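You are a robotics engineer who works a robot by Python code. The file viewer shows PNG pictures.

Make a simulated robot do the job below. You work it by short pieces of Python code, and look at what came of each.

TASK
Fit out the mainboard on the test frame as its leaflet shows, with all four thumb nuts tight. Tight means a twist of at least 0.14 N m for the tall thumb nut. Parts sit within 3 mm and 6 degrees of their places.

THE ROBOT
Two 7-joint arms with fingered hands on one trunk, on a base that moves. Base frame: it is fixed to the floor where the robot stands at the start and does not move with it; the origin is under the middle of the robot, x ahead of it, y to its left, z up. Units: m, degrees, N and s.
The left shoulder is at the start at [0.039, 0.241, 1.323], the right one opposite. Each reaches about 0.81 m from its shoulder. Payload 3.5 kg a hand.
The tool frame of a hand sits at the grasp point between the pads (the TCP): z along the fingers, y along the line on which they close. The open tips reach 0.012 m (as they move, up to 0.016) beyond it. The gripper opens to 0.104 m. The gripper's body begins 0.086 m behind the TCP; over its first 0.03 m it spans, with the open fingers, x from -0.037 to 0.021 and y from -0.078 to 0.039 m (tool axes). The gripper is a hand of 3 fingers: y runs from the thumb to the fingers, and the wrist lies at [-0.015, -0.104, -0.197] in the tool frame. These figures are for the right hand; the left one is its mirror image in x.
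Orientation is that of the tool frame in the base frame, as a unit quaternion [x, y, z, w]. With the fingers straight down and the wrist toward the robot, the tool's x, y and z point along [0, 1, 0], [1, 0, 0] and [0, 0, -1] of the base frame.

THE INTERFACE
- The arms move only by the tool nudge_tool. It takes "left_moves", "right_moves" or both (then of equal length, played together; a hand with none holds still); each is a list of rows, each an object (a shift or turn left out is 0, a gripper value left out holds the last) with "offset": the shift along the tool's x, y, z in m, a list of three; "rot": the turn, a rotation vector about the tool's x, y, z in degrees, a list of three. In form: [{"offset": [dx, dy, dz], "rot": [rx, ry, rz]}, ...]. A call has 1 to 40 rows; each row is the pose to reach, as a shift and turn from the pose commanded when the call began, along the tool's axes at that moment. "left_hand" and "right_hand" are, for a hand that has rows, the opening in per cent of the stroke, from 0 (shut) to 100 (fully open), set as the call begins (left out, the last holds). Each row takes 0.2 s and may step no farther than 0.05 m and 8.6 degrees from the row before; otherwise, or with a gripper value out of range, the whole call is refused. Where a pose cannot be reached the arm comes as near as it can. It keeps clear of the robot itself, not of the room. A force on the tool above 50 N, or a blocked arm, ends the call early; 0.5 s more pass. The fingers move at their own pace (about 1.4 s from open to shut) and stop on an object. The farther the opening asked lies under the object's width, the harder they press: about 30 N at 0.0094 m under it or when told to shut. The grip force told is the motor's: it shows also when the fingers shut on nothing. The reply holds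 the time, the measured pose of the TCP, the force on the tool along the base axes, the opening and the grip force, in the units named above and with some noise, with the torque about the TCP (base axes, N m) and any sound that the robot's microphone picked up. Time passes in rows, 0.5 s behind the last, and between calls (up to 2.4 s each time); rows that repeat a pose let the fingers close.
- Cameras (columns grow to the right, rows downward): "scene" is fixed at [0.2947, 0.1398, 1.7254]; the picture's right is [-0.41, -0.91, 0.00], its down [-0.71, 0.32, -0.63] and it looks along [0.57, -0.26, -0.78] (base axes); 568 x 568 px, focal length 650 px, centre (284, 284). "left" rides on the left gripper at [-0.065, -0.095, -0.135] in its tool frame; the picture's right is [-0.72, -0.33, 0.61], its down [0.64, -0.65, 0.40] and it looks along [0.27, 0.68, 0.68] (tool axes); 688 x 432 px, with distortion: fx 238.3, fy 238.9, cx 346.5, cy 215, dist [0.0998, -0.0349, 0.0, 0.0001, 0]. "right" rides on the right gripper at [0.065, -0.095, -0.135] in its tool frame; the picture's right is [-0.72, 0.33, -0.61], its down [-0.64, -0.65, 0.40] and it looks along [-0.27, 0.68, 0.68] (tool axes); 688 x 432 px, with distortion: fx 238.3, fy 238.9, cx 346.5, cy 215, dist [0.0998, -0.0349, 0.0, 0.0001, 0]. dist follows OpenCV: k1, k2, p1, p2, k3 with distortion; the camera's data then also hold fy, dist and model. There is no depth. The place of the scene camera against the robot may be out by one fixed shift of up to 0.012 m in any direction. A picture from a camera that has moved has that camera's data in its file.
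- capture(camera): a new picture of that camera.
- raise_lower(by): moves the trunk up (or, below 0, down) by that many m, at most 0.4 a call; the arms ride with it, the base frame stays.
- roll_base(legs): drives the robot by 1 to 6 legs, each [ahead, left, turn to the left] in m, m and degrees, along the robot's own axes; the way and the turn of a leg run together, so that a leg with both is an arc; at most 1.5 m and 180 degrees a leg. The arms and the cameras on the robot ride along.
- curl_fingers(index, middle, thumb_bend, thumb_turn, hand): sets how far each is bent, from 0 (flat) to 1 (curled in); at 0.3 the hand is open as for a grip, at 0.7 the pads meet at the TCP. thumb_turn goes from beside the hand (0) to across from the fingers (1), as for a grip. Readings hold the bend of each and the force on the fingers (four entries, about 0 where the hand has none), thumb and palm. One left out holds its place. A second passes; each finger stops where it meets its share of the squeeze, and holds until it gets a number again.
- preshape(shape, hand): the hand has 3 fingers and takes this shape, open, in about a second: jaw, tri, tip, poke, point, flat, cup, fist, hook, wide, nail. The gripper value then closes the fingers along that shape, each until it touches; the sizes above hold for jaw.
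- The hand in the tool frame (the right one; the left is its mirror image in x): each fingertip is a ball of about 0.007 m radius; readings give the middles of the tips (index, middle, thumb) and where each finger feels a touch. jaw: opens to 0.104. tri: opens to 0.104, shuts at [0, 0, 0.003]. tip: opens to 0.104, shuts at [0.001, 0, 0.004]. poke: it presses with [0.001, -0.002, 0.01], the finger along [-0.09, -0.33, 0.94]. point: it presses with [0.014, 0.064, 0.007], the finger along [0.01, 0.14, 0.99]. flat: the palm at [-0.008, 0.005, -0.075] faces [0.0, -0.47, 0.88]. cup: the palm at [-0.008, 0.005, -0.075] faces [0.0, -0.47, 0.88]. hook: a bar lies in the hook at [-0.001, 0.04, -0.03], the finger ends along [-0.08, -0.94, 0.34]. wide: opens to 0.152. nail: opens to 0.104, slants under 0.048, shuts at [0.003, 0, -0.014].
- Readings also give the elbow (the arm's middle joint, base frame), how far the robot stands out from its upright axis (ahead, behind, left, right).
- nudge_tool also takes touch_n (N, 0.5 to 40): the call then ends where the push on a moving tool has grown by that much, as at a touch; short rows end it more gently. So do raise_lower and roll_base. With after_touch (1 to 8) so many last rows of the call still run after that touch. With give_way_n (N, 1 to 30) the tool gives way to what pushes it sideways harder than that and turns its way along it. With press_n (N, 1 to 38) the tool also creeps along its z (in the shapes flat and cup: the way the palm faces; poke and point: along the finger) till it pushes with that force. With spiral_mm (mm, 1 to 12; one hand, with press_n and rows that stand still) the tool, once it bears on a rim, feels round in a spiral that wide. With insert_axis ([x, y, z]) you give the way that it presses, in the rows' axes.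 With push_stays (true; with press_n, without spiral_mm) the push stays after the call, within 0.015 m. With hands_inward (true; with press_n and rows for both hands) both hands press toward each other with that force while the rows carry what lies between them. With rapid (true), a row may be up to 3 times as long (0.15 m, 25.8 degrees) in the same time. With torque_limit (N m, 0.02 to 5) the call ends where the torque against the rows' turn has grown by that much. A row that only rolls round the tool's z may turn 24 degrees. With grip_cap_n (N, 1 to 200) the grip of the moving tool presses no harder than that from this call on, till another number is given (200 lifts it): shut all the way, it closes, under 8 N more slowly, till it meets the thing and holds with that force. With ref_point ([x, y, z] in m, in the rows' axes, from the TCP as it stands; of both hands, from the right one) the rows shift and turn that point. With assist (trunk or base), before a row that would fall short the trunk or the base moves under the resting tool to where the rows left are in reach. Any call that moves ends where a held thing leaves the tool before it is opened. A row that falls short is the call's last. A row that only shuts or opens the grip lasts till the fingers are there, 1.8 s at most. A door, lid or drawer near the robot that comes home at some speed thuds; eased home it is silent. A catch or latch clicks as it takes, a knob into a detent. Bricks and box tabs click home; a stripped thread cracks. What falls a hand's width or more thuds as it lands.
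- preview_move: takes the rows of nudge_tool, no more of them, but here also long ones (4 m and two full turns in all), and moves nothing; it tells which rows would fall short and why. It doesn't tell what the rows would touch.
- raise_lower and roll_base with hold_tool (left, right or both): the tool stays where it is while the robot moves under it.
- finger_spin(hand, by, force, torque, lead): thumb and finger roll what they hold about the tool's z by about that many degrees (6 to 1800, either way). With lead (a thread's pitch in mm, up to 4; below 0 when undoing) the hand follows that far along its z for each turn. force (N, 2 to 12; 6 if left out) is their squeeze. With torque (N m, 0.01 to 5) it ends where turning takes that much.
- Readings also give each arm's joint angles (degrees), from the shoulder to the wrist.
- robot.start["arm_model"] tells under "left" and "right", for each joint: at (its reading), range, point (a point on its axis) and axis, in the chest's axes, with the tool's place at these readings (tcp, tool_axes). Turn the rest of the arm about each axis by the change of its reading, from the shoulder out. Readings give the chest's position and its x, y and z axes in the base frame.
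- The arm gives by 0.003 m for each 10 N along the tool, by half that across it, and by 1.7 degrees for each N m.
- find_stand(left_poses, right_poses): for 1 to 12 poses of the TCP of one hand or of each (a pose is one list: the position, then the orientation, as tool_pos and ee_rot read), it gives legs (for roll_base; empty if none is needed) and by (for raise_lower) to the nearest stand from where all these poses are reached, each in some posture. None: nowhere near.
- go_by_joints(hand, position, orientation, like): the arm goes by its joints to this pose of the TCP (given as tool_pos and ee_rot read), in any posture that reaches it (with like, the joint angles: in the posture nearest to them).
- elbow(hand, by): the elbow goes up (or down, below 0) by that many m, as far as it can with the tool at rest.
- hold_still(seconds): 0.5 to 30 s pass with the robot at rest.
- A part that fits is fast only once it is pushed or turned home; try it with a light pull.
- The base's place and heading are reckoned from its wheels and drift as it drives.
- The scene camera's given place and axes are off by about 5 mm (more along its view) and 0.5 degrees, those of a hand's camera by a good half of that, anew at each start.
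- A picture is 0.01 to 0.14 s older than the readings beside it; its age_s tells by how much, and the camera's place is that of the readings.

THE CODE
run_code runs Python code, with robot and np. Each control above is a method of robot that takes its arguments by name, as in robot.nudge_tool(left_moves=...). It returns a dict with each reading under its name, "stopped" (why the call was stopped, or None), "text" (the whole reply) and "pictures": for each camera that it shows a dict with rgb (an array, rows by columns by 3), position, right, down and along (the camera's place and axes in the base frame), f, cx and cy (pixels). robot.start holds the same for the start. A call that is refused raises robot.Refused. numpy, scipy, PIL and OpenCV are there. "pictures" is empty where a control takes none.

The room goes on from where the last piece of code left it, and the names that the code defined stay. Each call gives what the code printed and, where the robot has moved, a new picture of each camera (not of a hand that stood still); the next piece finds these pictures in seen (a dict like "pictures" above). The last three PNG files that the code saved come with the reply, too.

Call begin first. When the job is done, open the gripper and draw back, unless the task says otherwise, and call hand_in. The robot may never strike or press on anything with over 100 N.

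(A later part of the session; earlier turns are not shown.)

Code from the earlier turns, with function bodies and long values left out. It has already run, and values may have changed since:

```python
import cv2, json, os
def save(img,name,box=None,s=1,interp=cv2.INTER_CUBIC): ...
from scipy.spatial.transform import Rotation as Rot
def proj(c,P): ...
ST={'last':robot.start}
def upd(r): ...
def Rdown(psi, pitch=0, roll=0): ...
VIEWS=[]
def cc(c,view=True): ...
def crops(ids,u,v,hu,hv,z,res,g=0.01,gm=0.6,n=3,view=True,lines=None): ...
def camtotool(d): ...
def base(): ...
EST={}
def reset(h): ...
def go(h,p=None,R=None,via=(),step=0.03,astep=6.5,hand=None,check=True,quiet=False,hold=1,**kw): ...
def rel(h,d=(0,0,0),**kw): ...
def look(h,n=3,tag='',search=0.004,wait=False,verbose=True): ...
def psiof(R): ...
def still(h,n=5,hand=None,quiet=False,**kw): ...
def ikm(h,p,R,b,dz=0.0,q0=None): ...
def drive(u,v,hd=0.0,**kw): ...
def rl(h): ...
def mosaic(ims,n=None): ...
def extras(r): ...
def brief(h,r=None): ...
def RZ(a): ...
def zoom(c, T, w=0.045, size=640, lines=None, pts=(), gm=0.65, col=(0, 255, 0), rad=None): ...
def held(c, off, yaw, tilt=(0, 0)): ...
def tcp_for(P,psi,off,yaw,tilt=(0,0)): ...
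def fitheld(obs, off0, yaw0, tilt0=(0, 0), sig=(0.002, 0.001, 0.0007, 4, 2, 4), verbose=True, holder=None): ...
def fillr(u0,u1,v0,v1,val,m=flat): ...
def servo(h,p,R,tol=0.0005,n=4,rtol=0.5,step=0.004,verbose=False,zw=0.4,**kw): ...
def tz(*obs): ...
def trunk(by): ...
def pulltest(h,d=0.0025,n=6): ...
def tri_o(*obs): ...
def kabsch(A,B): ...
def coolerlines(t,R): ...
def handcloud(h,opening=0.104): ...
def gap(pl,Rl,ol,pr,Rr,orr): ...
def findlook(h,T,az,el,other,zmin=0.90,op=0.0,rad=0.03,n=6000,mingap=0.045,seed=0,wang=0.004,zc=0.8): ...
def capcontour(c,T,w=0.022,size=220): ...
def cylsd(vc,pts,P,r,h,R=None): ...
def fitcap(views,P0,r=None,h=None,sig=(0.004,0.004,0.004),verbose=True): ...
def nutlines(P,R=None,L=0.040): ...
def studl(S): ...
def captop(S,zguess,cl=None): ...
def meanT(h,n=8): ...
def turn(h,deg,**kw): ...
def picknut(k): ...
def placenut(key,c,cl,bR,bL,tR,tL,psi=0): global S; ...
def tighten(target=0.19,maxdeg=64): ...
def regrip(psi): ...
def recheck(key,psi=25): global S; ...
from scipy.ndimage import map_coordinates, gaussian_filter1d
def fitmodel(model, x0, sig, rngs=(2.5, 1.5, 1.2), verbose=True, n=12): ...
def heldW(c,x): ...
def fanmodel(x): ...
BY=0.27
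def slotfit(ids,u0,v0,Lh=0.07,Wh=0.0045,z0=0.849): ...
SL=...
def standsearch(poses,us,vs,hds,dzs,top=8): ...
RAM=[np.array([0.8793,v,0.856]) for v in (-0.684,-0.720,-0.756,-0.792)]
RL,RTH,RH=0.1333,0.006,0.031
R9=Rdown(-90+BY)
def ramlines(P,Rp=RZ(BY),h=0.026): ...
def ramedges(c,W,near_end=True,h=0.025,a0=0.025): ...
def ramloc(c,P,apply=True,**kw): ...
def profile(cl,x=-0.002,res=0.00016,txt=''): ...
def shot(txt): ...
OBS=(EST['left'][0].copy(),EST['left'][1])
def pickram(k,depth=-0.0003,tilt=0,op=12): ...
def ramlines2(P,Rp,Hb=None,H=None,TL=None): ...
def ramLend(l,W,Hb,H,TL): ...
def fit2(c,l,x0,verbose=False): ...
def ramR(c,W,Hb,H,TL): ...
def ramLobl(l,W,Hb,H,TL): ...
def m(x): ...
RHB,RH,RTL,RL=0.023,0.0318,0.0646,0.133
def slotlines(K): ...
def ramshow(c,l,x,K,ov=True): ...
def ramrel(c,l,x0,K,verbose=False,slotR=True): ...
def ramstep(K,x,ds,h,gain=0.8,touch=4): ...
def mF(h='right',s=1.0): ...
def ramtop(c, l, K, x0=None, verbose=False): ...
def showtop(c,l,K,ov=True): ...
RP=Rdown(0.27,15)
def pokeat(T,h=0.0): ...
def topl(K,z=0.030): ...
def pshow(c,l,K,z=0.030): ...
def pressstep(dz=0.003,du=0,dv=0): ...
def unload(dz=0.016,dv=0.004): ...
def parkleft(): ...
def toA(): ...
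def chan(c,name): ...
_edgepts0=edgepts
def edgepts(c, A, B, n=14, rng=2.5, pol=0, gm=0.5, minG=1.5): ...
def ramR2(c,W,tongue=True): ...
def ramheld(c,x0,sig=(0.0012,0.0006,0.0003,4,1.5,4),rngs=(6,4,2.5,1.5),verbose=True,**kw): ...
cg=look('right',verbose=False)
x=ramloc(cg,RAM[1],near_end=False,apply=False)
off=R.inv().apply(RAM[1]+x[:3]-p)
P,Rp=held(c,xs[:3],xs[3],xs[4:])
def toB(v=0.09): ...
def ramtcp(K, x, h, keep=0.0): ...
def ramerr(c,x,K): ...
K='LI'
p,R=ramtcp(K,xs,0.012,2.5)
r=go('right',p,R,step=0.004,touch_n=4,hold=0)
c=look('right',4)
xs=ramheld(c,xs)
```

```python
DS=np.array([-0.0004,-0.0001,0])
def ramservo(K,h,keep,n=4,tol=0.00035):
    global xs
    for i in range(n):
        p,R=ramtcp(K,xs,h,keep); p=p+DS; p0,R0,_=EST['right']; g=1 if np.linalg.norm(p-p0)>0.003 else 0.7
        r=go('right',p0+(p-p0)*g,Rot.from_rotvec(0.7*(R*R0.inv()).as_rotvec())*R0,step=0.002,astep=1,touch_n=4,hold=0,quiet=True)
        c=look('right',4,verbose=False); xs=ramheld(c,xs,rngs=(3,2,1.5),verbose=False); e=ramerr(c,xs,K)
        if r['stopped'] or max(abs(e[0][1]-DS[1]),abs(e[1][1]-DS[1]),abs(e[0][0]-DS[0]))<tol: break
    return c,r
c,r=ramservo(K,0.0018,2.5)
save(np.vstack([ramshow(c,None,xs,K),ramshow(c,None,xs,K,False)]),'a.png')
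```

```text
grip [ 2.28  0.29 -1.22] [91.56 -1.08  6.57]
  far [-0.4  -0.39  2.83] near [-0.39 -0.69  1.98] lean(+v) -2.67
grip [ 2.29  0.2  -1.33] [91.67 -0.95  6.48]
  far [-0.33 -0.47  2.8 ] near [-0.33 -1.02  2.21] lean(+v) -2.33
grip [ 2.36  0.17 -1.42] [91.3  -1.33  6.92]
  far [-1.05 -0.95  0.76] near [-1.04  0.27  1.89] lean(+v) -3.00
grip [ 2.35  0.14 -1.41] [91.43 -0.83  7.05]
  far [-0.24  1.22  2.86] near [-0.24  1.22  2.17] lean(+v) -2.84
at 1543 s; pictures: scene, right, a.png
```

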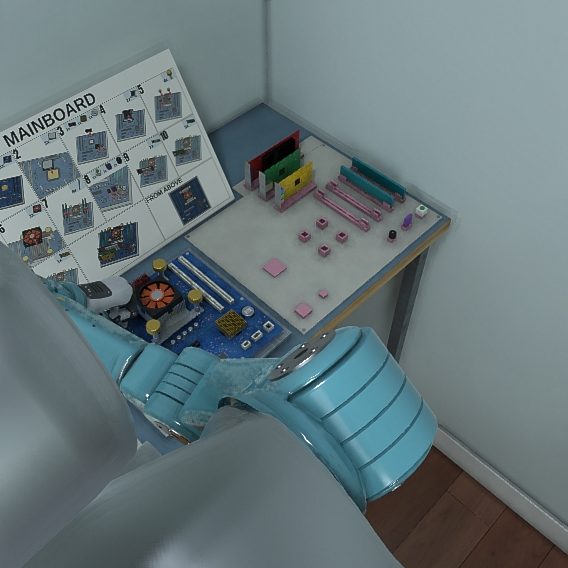

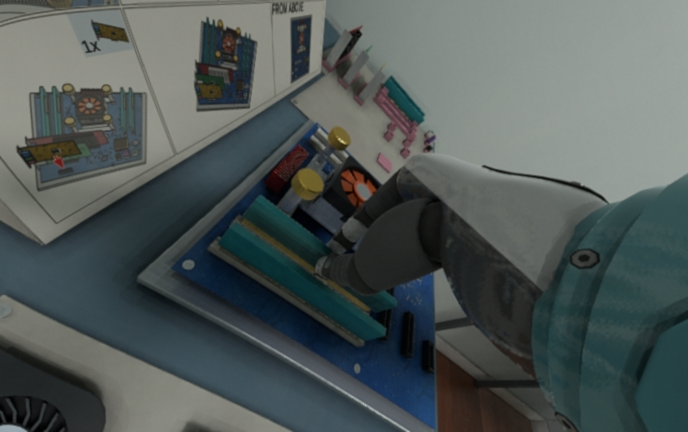

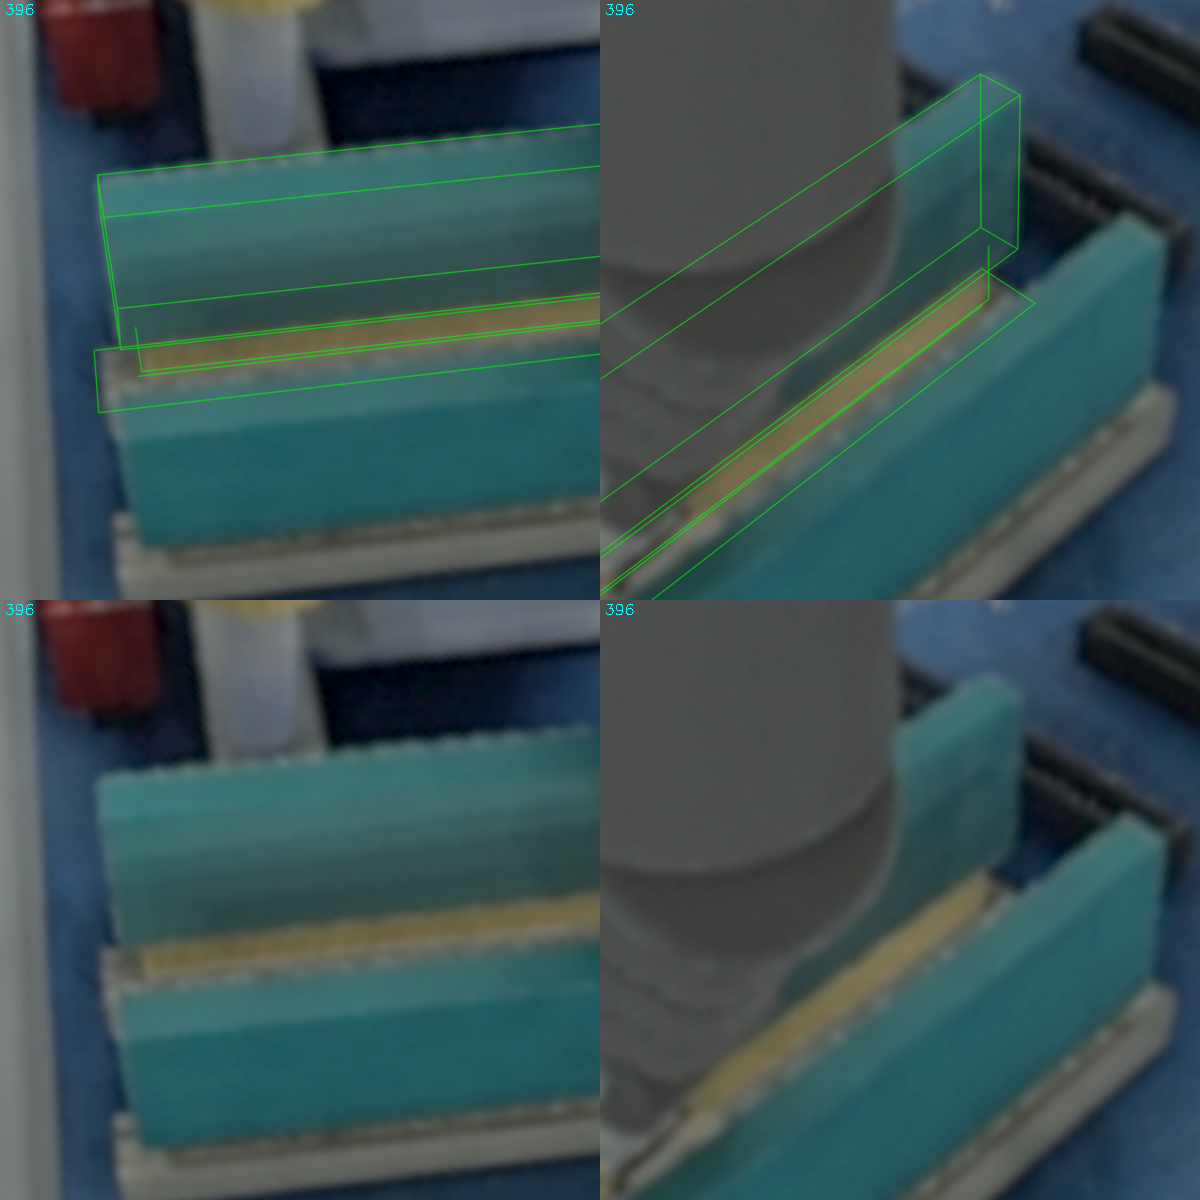

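```python
ZOFF=-0.0009
def ramlook(K):
    global xs
    c=look('right',4,verbose=False); x0=xs.copy(); x0[2]=ZOFF; xs=ramheld(c,x0,rngs=(3,2,1.5),verbose=False); return c,ramerr(c,xs,K)
def ramtrim(K,n=4,tol=0.0004):
    c,e=ramlook(K)
    for i in range(n):
        m=(e[0]+e[1])/2-DS; m[2]=0
        if np.abs(m).max()<tol: break
        r=rel('right',-0.65*m,step=0.001,quiet=True); c,e=ramlook(K)
    return c,e
c,e=ramtrim(K)
z0=EST['right'][0][2]
r=rel('right',(0,0,-0.009),step=0.0006,touch_n=5,hold=0); c=look('right',4,verbose=False); print('sank',(z0-EST['right'][0][2])*1e3)
x=ramheld(c,xs,rngs=(3,2,1.5),tongue=False); ramerr(c,x,K)
save(np.vstack([ramshow(c,None,x,K),ramshow(c,None,x,K,False)]),'a.png')
```

```text
grip [ 2.41  0.56 -0.97] [91.14 -1.33  7.75]
  far [-0.45  0.85  1.94] near [-0.45  1.45  2.29] lean(+v) -3.55
grip [ 2.45  0.51 -0.96] [91.04 -1.46  6.78]
  far [-0.58 -1.12  1.66] near [-0.57 -0.3   2.47] lean(+v) -2.54
grip [ 2.5   0.43 -1.06] [91.05 -1.5   6.79]
  far [-0.6  -1.12  1.67] near [-0.59 -0.28  2.49] lean(+v) -2.58
grip [ 2.39  0.42 -1.02] [91.21 -1.26  6.74]
  far [-0.55 -1.    1.9 ] near [-0.55 -0.5   2.26] lean(+v) -2.51
grip [ 2.6   0.4  -0.89] [90.79 -2.13  5.8 ]
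  far [-1.   -0.86 -0.29] near [-0.97  0.65  2.05] lean(+v) -1.56
r p=[ 917.2 -204.8  879.7] psi=-91.2 z=[ 0.014 -0.07 ] F=[0.  0.9 1. ] T=[-0.01 -0.02 -0.01] op=0.0 gf=14.4 elb=[ 0.63 -0.15  1.09] q=[36, 2, -17, 59, -28, -100, 101] STOP stopped in row 12 (right hand): touch {'right_touch': [[0.0021, 0.0024, 0.0039], None, [0.0019, -0.0038, 0.0026]]}
sank 2.1719121939167696
edges (n,med,mad): [(8, 0.07, 0.25), (8, -0.12, 0.13), (8, 0.06, 0.06), (8, 0.06, 0.19), (8, -0.25, 0.31), (8, -0.0, 0.0), (8, 0.07, 0.06), (8, -0.13, 0.06)]
grip [ 2.83  0.25 -1.02] [90.4  -2.52  4.03]
  far [-0.58 -2.23 -2.74] near [-0.52  0.1   0.38] lean(+v) 0.22
at 1547 s; pictures: scene, right, a.png
```

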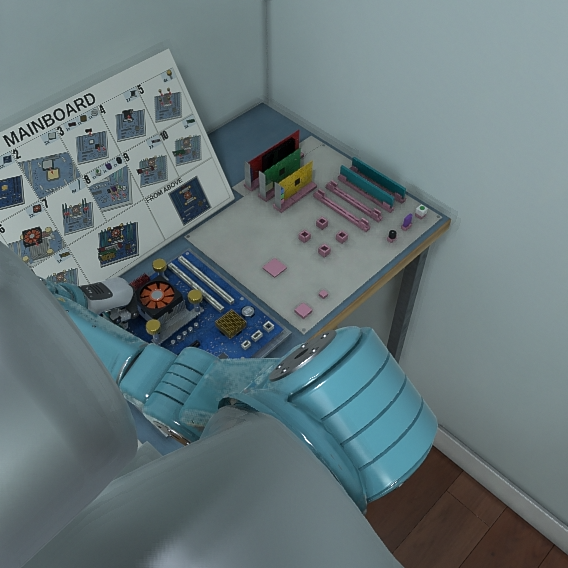

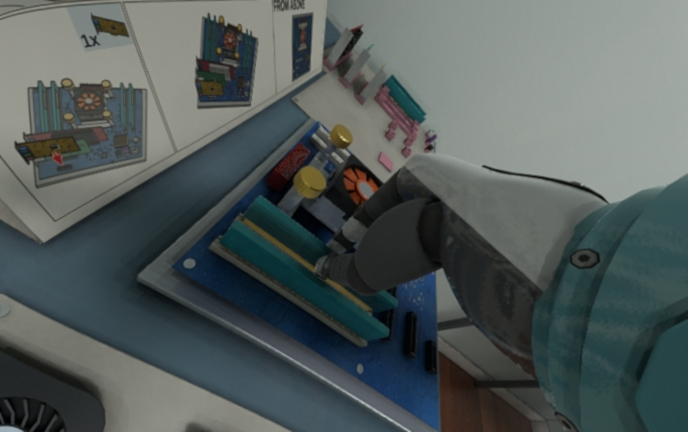

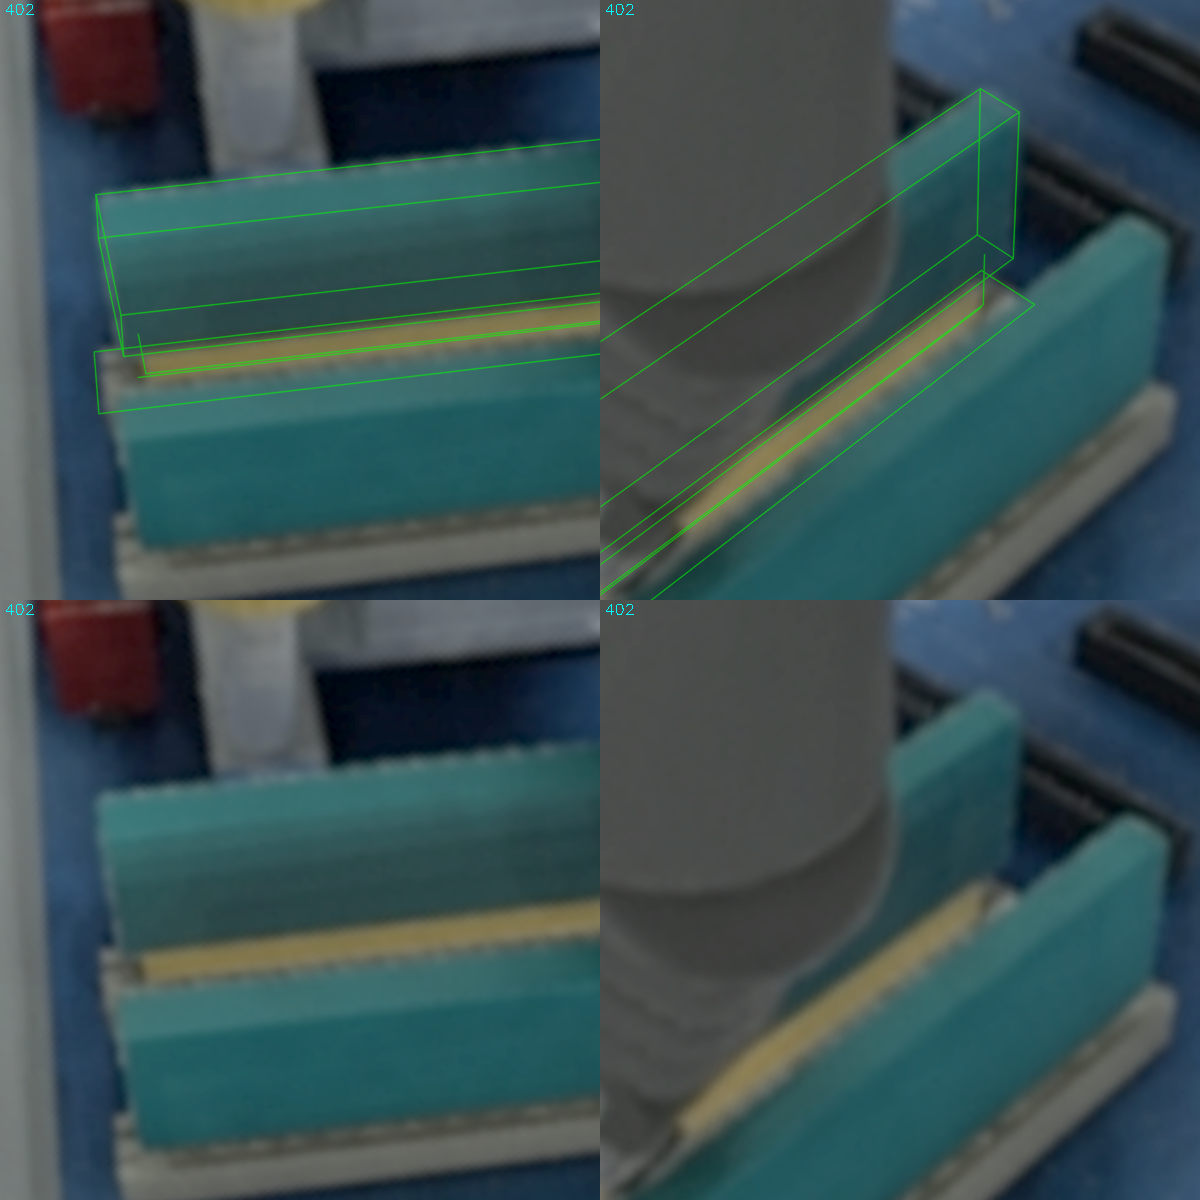

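```python
z0=EST['right'][0][2]
r=rel('right',(0,0,-0.007),step=0.0005,touch_n=10,hold=0); c=look('right',4,verbose=False); print('sank',(z0-EST['right'][0][2])*1e3,EST['right'][0])
r=go('left',[0.925,0.08,0.935],OBS[1],via=[([0.85,0.14,1.03],OBS[1])],step=0.025,quiet=True); l=look('left',4,verbose=False)
save(ramshow(c,l,x,K,False),'a.png')
```

```text
(off aim by [0.6 0.3 6.2] mm 0.4 deg)
r p=[ 917.7 -205.   878.7] psi=-91.2 z=[ 0.023 -0.073] F=[ 0.2 -0.2 10.1] T=[-0.01 -0.03  0.02] op=0.3 gf=14.7 elb=[ 0.63 -0.15  1.09] q=[36, 2, -17, 59, -29, -99, 101] {'right_touch': [[0.001, 0.0016, 0.0044], None, [0.0013, -0.0044, 0.0029]]}
sank 1.5745964420388336 [ 0.9178 -0.2049  0.8779]
at 1554 s; pictures: scene, left, a.png
```

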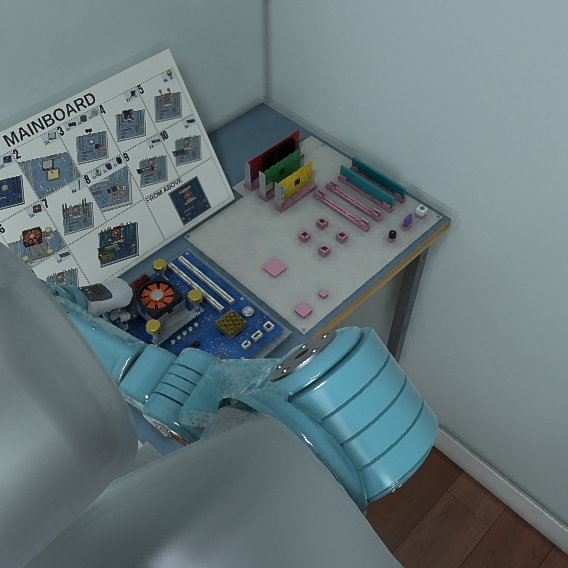

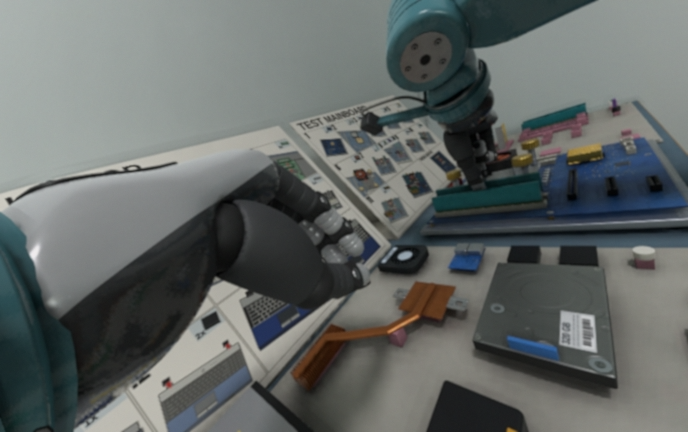

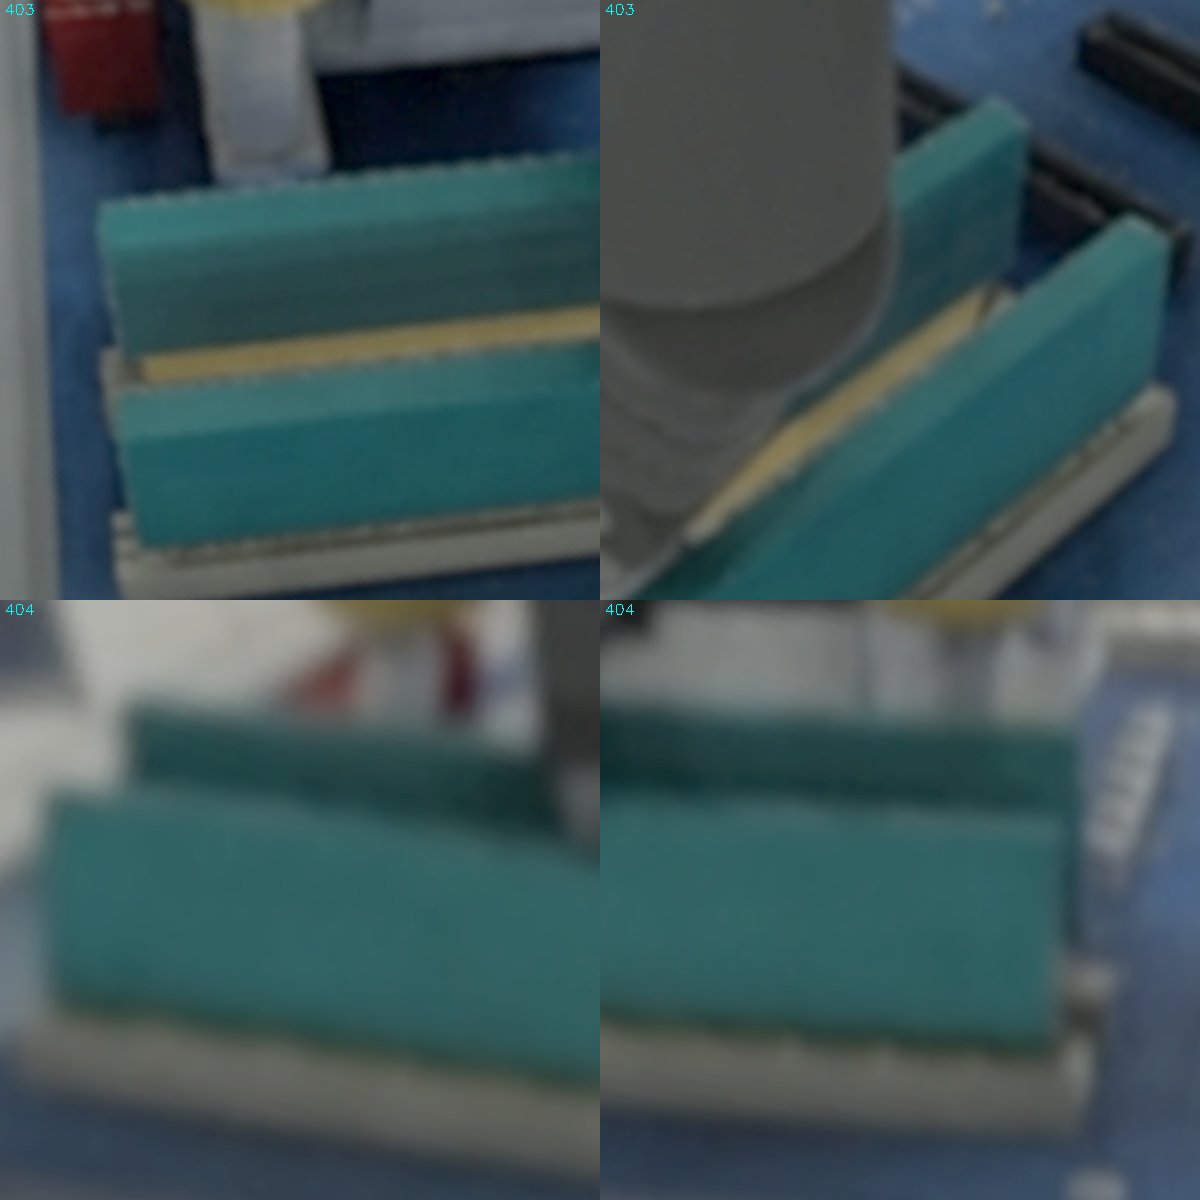

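```python
def topheights(l,K,dv=0.0,z0=0.880):
    out=[]
    for a,b in ((0.062,0.035),(-0.03,-0.062)):
        x=fitmodel(lambda x:[(l,SL[K]+RZ(BY).apply([a,-0.003+dv,x[0]-0.85]),SL[K]+RZ(BY).apply([b,-0.003+dv,x[0]-0.85]),('teal',np.array([0,0,-1.])))],[z0],[0.01],rngs=(3,1.5),verbose=False)
        y=fitmodel(lambda x:[(l,SL['LO']+RZ(BY).apply([a,0.0045,x[0]-0.85]),SL['LO']+RZ(BY).apply([b,0.0045,x[0]-0.85]),('white',np.array([0,0,1.])))],[0.843],[0.01],rngs=(2,1.5),verbose=False)
        out.append(round((x[0]-y[0]+0.843)*1e3,2))
    return out
for i in (338,340,342,344,369,377): print(i,topheights(VIEWS[i],'LO'))
print('now',topheights(l,K))
r=rel('right',(0,0,-0.003),step=0.0005,hold=1); print(mF()); c=look('right',4,verbose=False); l=look('left',4,verbose=False); print(EST['right'][0],topheights(l,K))
x=ramheld(c,xs,rngs=(3,2,1.5),tongue=False); ramerr(c,x,K)
save(ramshow(c,l,x,K,False),'a.png')
```

```text
338 [np.float64(883.13), np.float64(879.38)]
340 [np.float64(881.07), np.float64(882.61)]
342 [np.float64(880.4), np.float64(882.12)]
344 [np.float64(880.13), np.float64(880.51)]
369 [np.float64(879.8), np.float64(880.41)]
377 [np.float64(877.03), np.float64(877.18)]
now [np.float64(880.73), np.float64(883.99)]
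r p=[ 919.3 -204.9  876.3] psi=-91.2 z=[ 0.025 -0.076] F=[-0.5  1.  14.7] T=[ 0.02 -0.02  0.  ] op=0.3 gf=14.7 elb=[ 0.63 -0.15  1.09] q=[37, 1, -17, 58, -29, -99, 102] {'right_touch': [[0.001, 0.0023, 0.004], None, [0.0016, -0.004, 0.0029]]}
[-0.4669  0.3529 13.95  ]
[ 0.9187 -0.2045  0.876 ] [np.float64(879.6), np.float64(883.38)]
edges (n,med,mad): [(8, 0.01, 0.06), (8, -0.18, 0.19), (8, 0.07, 0.06), (8, 0.37, 0.13), (8, -0.21, 0.18), (8, 0.01, 0.0), (8, 0.1, 0.12), (8, -0.3, 0.13)]
grip [ 1.84  1.4  -1.53] [89.46 -4.73  3.48]
  far [-1.   -3.98 -7.42] near [-0.73  0.56 -0.79] lean(+v) 0.89
at 1556 s; pictures: scene, a.png
```

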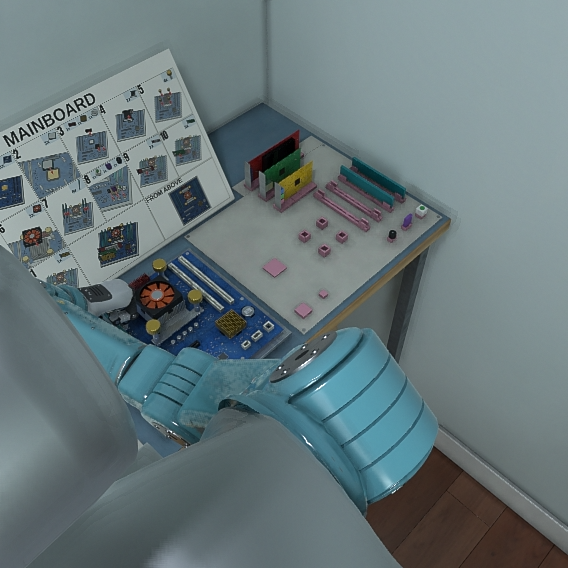

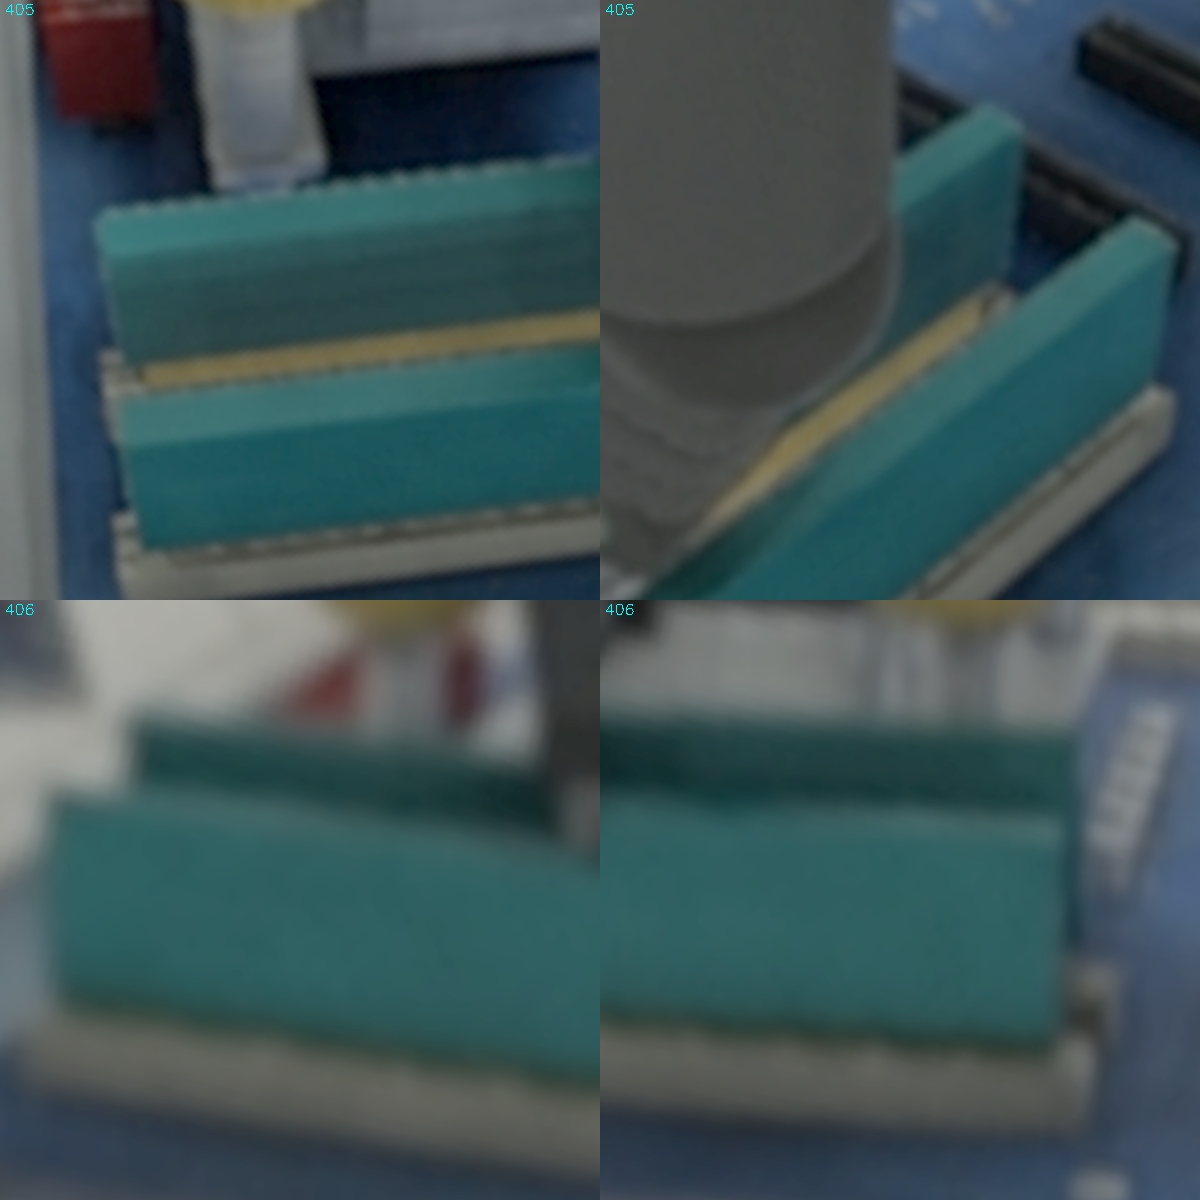

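```python
ims=[]
for a in (-0.06,0.06):
    for i,k in ((341,'LO'),(343,'LO'),(402,'LI'),(405,'LI')):
        ims.append(zoom(VIEWS[i],SL[k]+[a,0,0.003],0.014,400,slotlines(k) if False else None,gm=0.55))
save(mosaic(ims,4),'a.png')
save(mosaic([zoom(VIEWS[i],SL[K]+[0,0,0.02],0.08,800,topl(K,0.0272)+topl('LO',0.0272),gm=0.5) for i in (404,406)]),'b.png')
```

```text
at 1556 s; pictures: a.png, b.png
```

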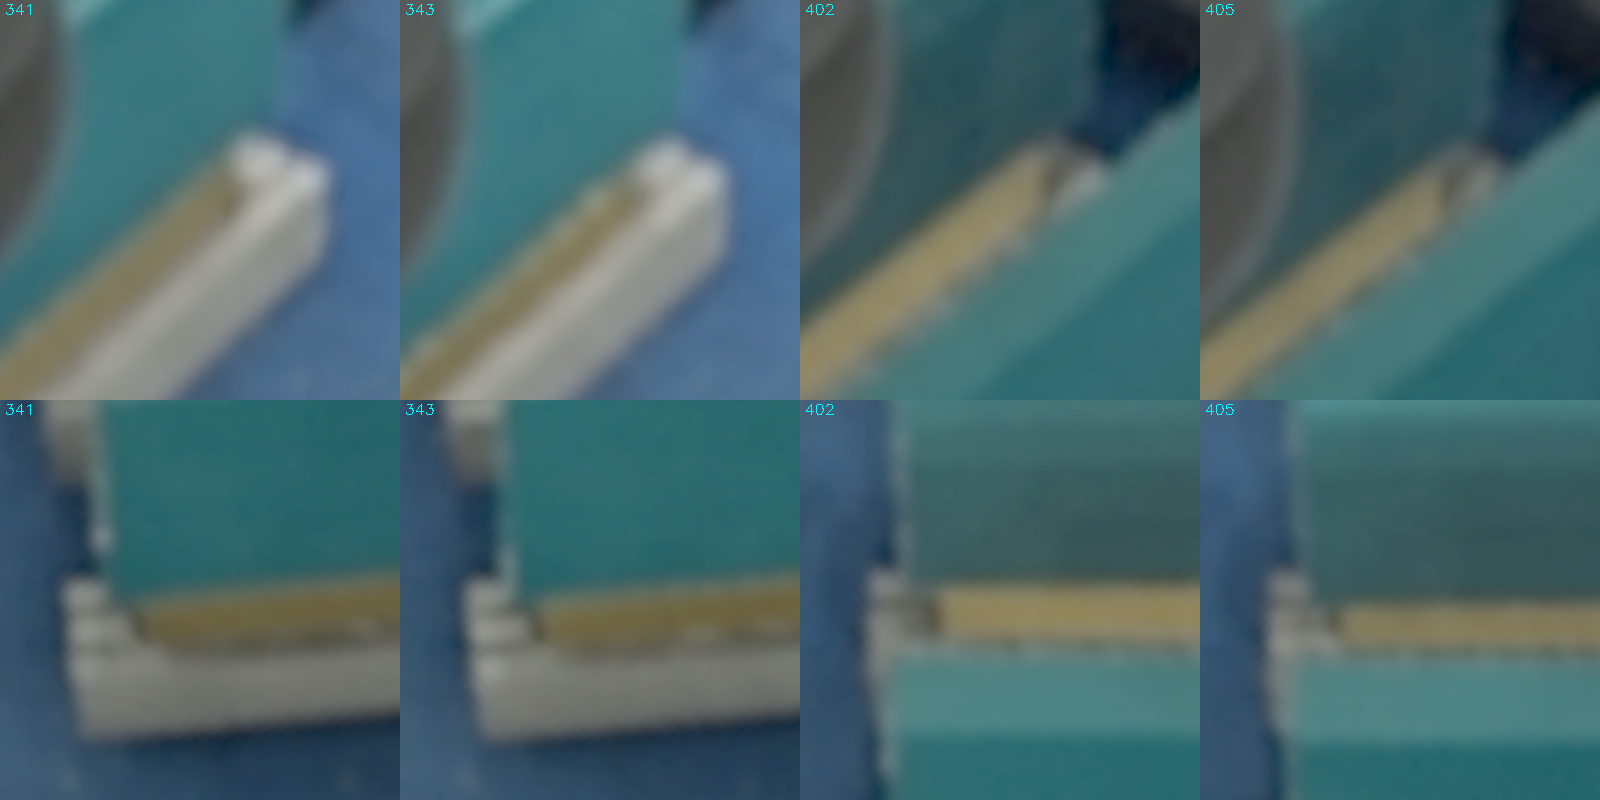

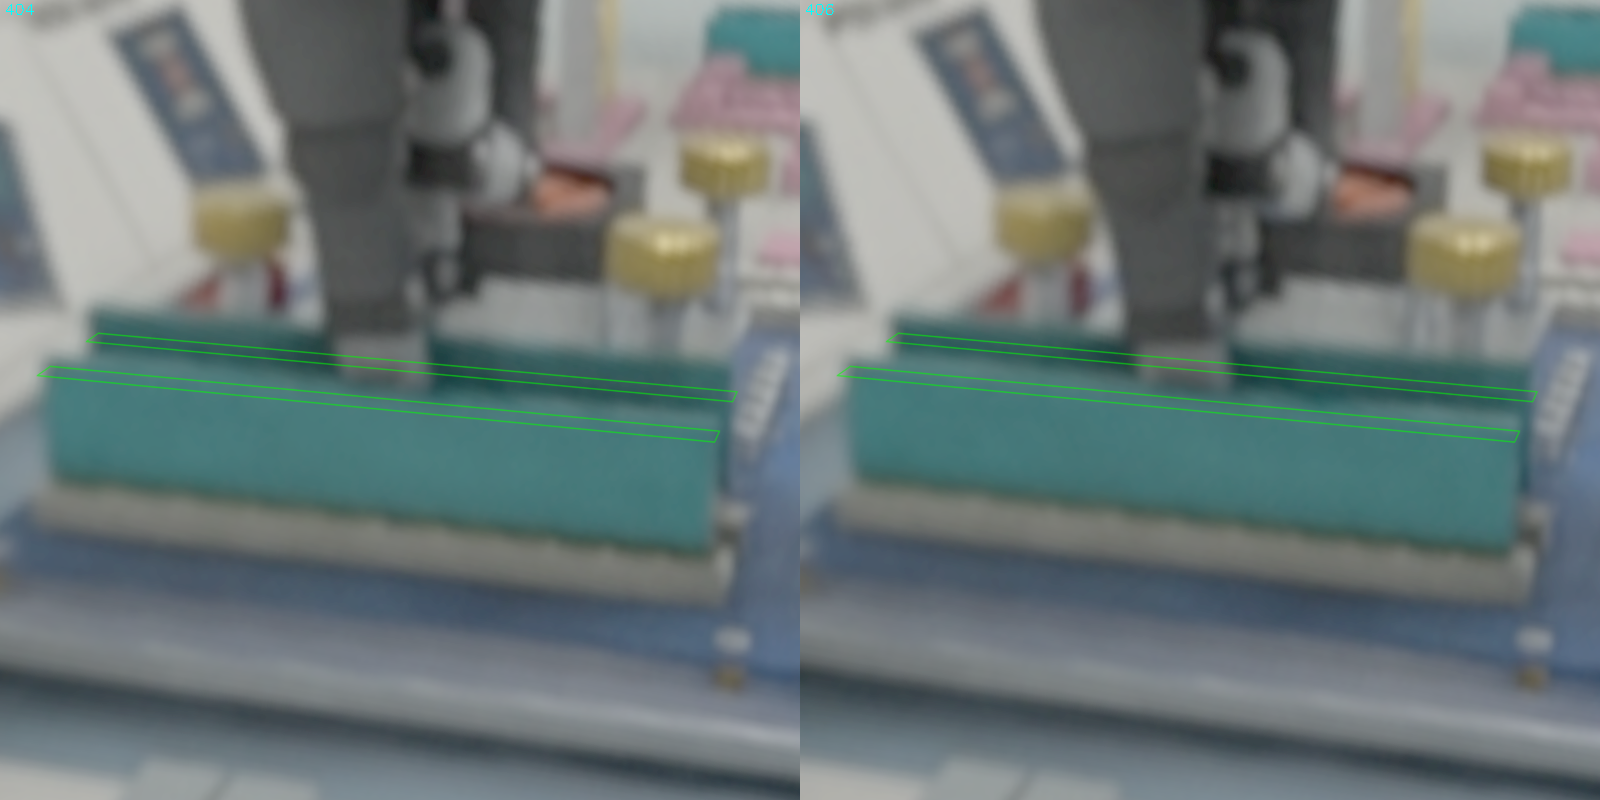

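```python
def release_ram(dz=0.006):
    r=upd(robot.nudge_tool(right_moves=[{'offset':(EST['right'][1].inv().apply([0,0,dz*k])).tolist()} for k in (0.25,0.5,0.75,1,1)])); reset('right'); print(mF(s=0.5))
    r=still('right',5,hand=8); look('right',verbose=False)
    r=rel('right',(0,0,0.016),step=0.002,touch_n=5,hold=0)
    r=rel('right',(0,0,0.05),step=0.01,quiet=True)
def overhead(K,z=0.8805):
    v=SL[K][1]-0.065
    r=go('right',[0.92,v,0.955],Rdown(0),quiet=True)
    r=upd(robot.preshape(shape='poke',hand='right')); reset('right'); c=look('right',verbose=False)
    r=go('right',[0.945,v,0.94],Rdown(0),quiet=True); c=look('right',4)
    return c,topfit(c,K,z)
def topfit(c,K,z=0.8805):
    def m(x):
        W=lambda a,b: np.array([SL[K][0]+x[3],SL[K][1]+x[0],z])+RZ(BY+x[1]).apply([a,b,0]); Y=np.array([0,1.,0]); E=[]
        for a,b in ((0.05,0.0),(0,-0.06)): E+=[(c,W(a,x[2]),W(b,x[2]),('teal',-Y)),(c,W(a,-x[2]),W(b,-x[2]),('teal',Y))]
        return E
    x=fitmodel(m,[0,0,0.003,0],[0.003,0.5,0.0003,0.001],rngs=(5,3,1.5),n=10); print('top dv %.2f yaw %.2f half width %.2f'%(x[0]*1e3,x[1],x[2]*1e3)); return x[0]
release_ram(); c,dv=overhead(K)
save(crops([c['id']],0.92,SL[K][1]+0.005,0.08,0.03,0.8805,0.00016,g=0.01,lines=topl(K,0.0305),n=1),'a.png')
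```

```text
[ 2.3968 -0.1466  3.13  ]
r p=[ 918.1 -204.7  877.9] psi=-91.2 z=[ 0.022 -0.071] F=[-0.1 -0.7  1.9] T=[ 0.04 -0.01  0.  ] op=8.1 gf=0.0 elb=[ 0.63 -0.15  1.09] q=[36, 2, -17, 59, -29, -99, 101] {'right_touch': [None, None, [-0.0003, -0.0248, -0.0011]]} meanF=[ 0.2 -1.   1.6]
  tips [[0.7, 10.8, 4.1], [-9.5, -1.7, -59.1], [0.0, -13.8, 3.2]] ff [0.0, 0.0, 0.0, 0.0, 2.1, 0.1]
r p=[ 917.  -204.9  890.3] psi=-91.2 z=[ 0.022 -0.071] F=[-0.5 -0.5  0.2] T=[-0.05 -0.01 -0.01] op=7.3 gf=0.1 elb=[ 0.63 -0.15  1.09] q=[36, 2, -17, 62, -29, -102, 99]
locate 409 r [23, 43] inl 63 med 0.11 dTCP mm [0.69 0.76 0.55] drot [-0.05 -0.    0.06]
  vis p [ 943.25 -268.98  940.23] est err [ 1.54 -0.6  -0.18] psi -0.09 [-0.0016  0.0012]
edges (n,med,mad): [(10, 0.01, 0.0), (10, 0.01, 0.12), (10, 0.0, 0.0), (10, -0.0, 0.06)]
top dv 0.86 yaw -0.05 half width 2.97
at 1571 s; pictures: scene, right, a.png
```

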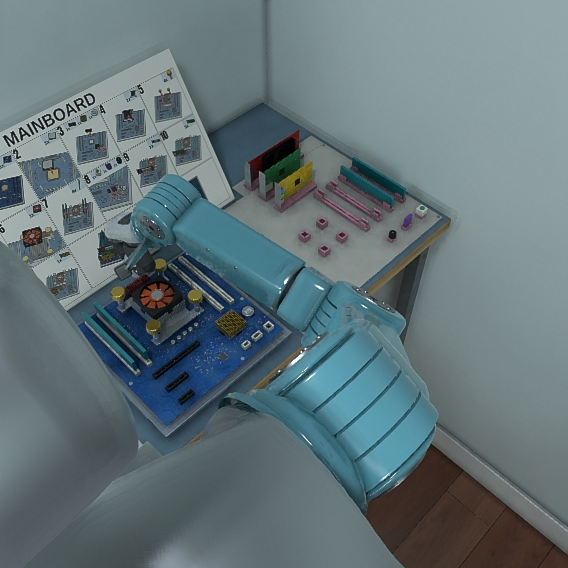

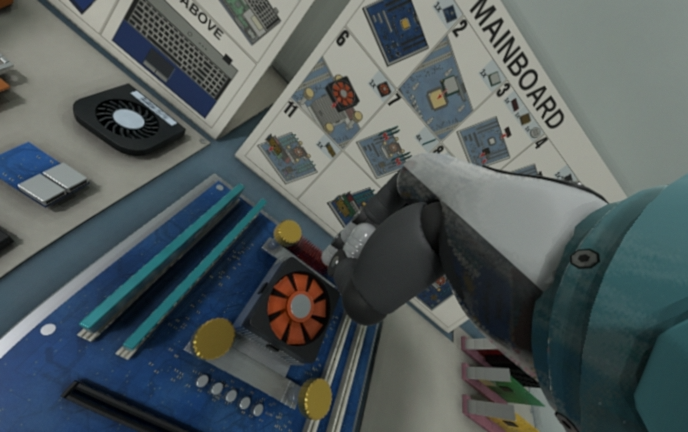

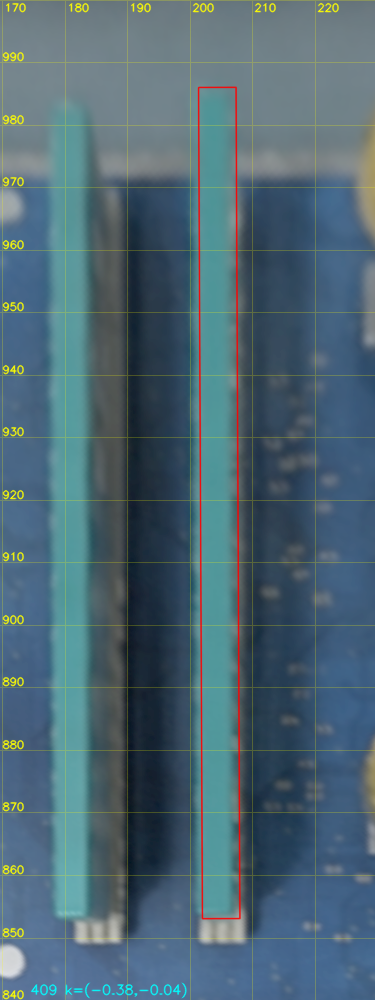

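```python
BALL=np.array([0.0027,0.0012,0.0026])
def pokeram(K,dv,du=0.0,z=0.8805):
    T=np.array([SL[K][0]+du,SL[K][1]+dv,z])
    r=go('right',pokeat(T,0.012),RP,via=[(pokeat(T,0.045),RP)],step=0.012,quiet=True); c=look('right',verbose=False)
    c=servo('right',pokeat(T,0.004),RP,tol=0.0005,n=3)
    r=rel('right',(0,0,-0.008),step=0.0006,touch_n=4,hold=0); c=look('right',4,verbose=False)
    V0=pokeat(SL[K])[1]; print('V0',V0,EST['right'][0])
    r,F,c=pressstep(0.0015,0,0)
    return V0,c
def presshome(K,V0,fmax=30,n=12,drift=-0.0005):
    F=mF(s=0.5)
    for k in range(n):
        dv=V0-EST['right'][0][1]; du=float(np.clip(F[0]*0.0003,-0.001,0.001))
        if abs(dv)>0.001: r,F,c=pressstep(0.0,du,0.8*dv)
        else: r,F,c=pressstep(0.003,du,0.6*dv+drift)
        if r.get('heard') or r['stopped'] or F[2]>fmax: break
    return r,c
V0,c=pokeram(K,dv,-0.003)
r,c=presshome(K,V0,fmax=12); l=look('left',3,verbose=False); save(pshow(c,l,K),'b.png')
```

```text
servo 3 p [ 914.15 -206.5   893.28] err [-0.63 -0.05 -0.42] rot [ 0.07 -0.02 -0.04] F [-0.3 -0.3  0.1]
r p=[ 912.5 -206.8  889.1] psi=0.2 z=[0.258 0.001] F=[-0.6 -0.3  2.1] T=[ 0.01  0.03 -0.02] op=0.0 gf=0.0 elb=[ 0.49 -0.29  1.06] q=[8, 30, -15, 97, 11, -44, 24] STOP stopped in row 13 (right hand): touch {'right_touch': [[0.0043, 0.0043, 0.0116], None, None]}
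V0 -0.20730860327668482 [ 0.9141 -0.2061  0.8903]
F [-0.4  0.7  3.1] p [ 914.2 -206.6  890.4] touch [[0.0045, 0.0053, 0.0115], None, None] None None
F [-1.4  1.   7.9] p [ 914.4 -206.2  889.1] touch [[0.0056, 0.0011, 0.0082], None, None] None None
F [-3.6  0.9  8.9] p [ 913.5 -206.2  889.7] touch [[0.0052, 0.0034, 0.0091], None, None] None None
F [1.4 0.4 7.4] p [ 914.3 -208.1  889.6] touch [[0.0041, 0.0064, 0.0108], None, None] None None
F [ 3.  -0.3 11.2] p [ 915.1 -208.6  889. ] touch [[0.0055, -0.0046, 0.0076], None, None] None None
F [-3.3  0.3  9.8] p [ 913.3 -207.9  887. ] touch [[0.0038, -0.0046, 0.0072], None, None] None None
F [-6.5  0.7 13.8] p [ 913.1 -207.5  885.9] touch [[0.0036, 0.0012, 0.0082], None, None] None None
at 1593 s; pictures: scene, right, b.png
```

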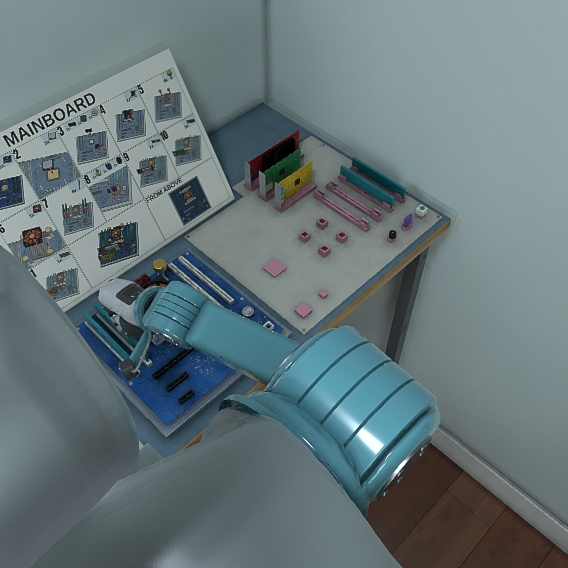

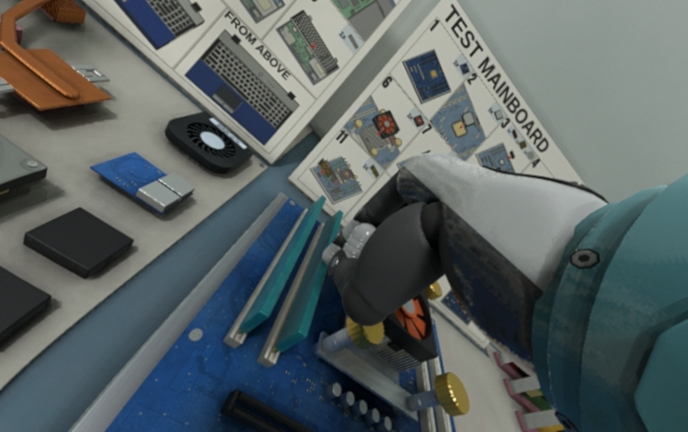

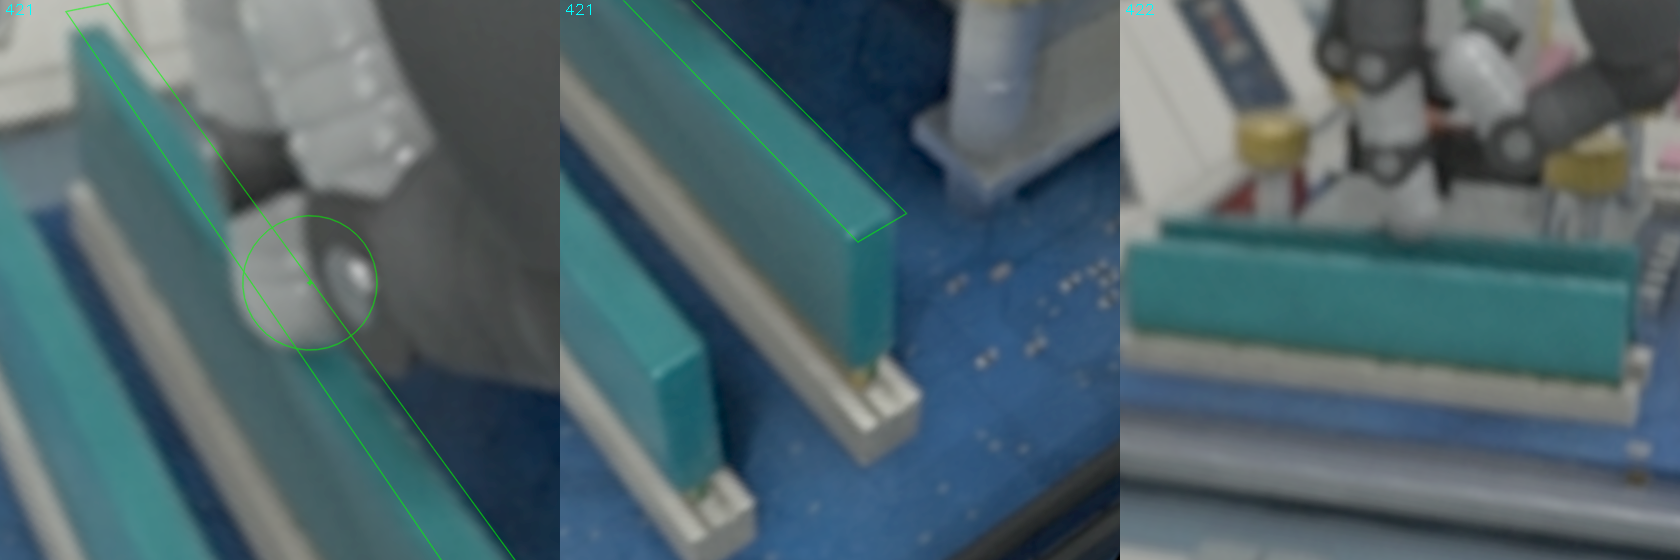

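```python
unload(0.018,0.002)
T=np.array([SL[K][0]-0.028,SL[K][1]+0.0006,0.880])
r=go('right',pokeat(T,0.010),RP,via=[(EST['right'][0]+[0,0,0.006],RP)],step=0.006,quiet=True); c=look('right',verbose=False)
c=servo('right',pokeat(T,0.004),RP,tol=0.0006,n=3)
r=rel('right',(0,0,-0.008),step=0.0006,touch_n=4,hold=0); c=look('right',4,verbose=False)
V0=pokeat(SL[K])[1]-0.0002
r,c=presshome(K,V0,fmax=24); l=look('left',3,verbose=False); save(pshow(c,l,K,0.0272),'b.png')
```

```text
r p=[ 911.8 -206.3  897.6] psi=0.2 z=[0.258 0.001] F=[ 0.7 -0.1  0. ] T=[-0.04  0.01 -0.01] op=0.0 gf=0.1 elb=[ 0.49 -0.29  1.06] q=[8, 30, -15, 98, 11, -45, 24]
servo 2 p [ 890.02 -206.32  893.01] err [ 0.24  0.39 -0.19] rot [ 0.1  -0.08  0.01] F [0.3 0.3 0. ]
r p=[ 890.1 -206.5  886.9] psi=0.4 z=[ 0.256 -0.004] F=[0.7 0.4 3.4] T=[ 0.01 -0.04 -0.02] op=0.0 gf=0.0 elb=[ 0.47 -0.29  1.06] q=[3, 30, -14, 101, 9, -44, 25] {'right_touch': [[0.0034, 0.002, 0.0096], None, None]}
F [-1.4  0.9  4.7] p [ 889.6 -206.3  888.3] touch [[0.0037, 0.0047, 0.0105], None, None] None None
F [-1.1  1.   4.8] p [ 889.2 -206.8  888.4] touch [[0.0044, 0.004, 0.0111], None, None] None None
F [-0.7  0.5  8.6] p [ 890.5 -208.3  888.1] touch [[0.0045, 0.0026, 0.0106], None, None] None None
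F [ 2.6  1.  10.5] p [ 891.4 -208.3  887.1] touch [[0.0037, 0.0017, 0.0104], None, None] snap None
at 1608 s; pictures: scene, right, b.png
```

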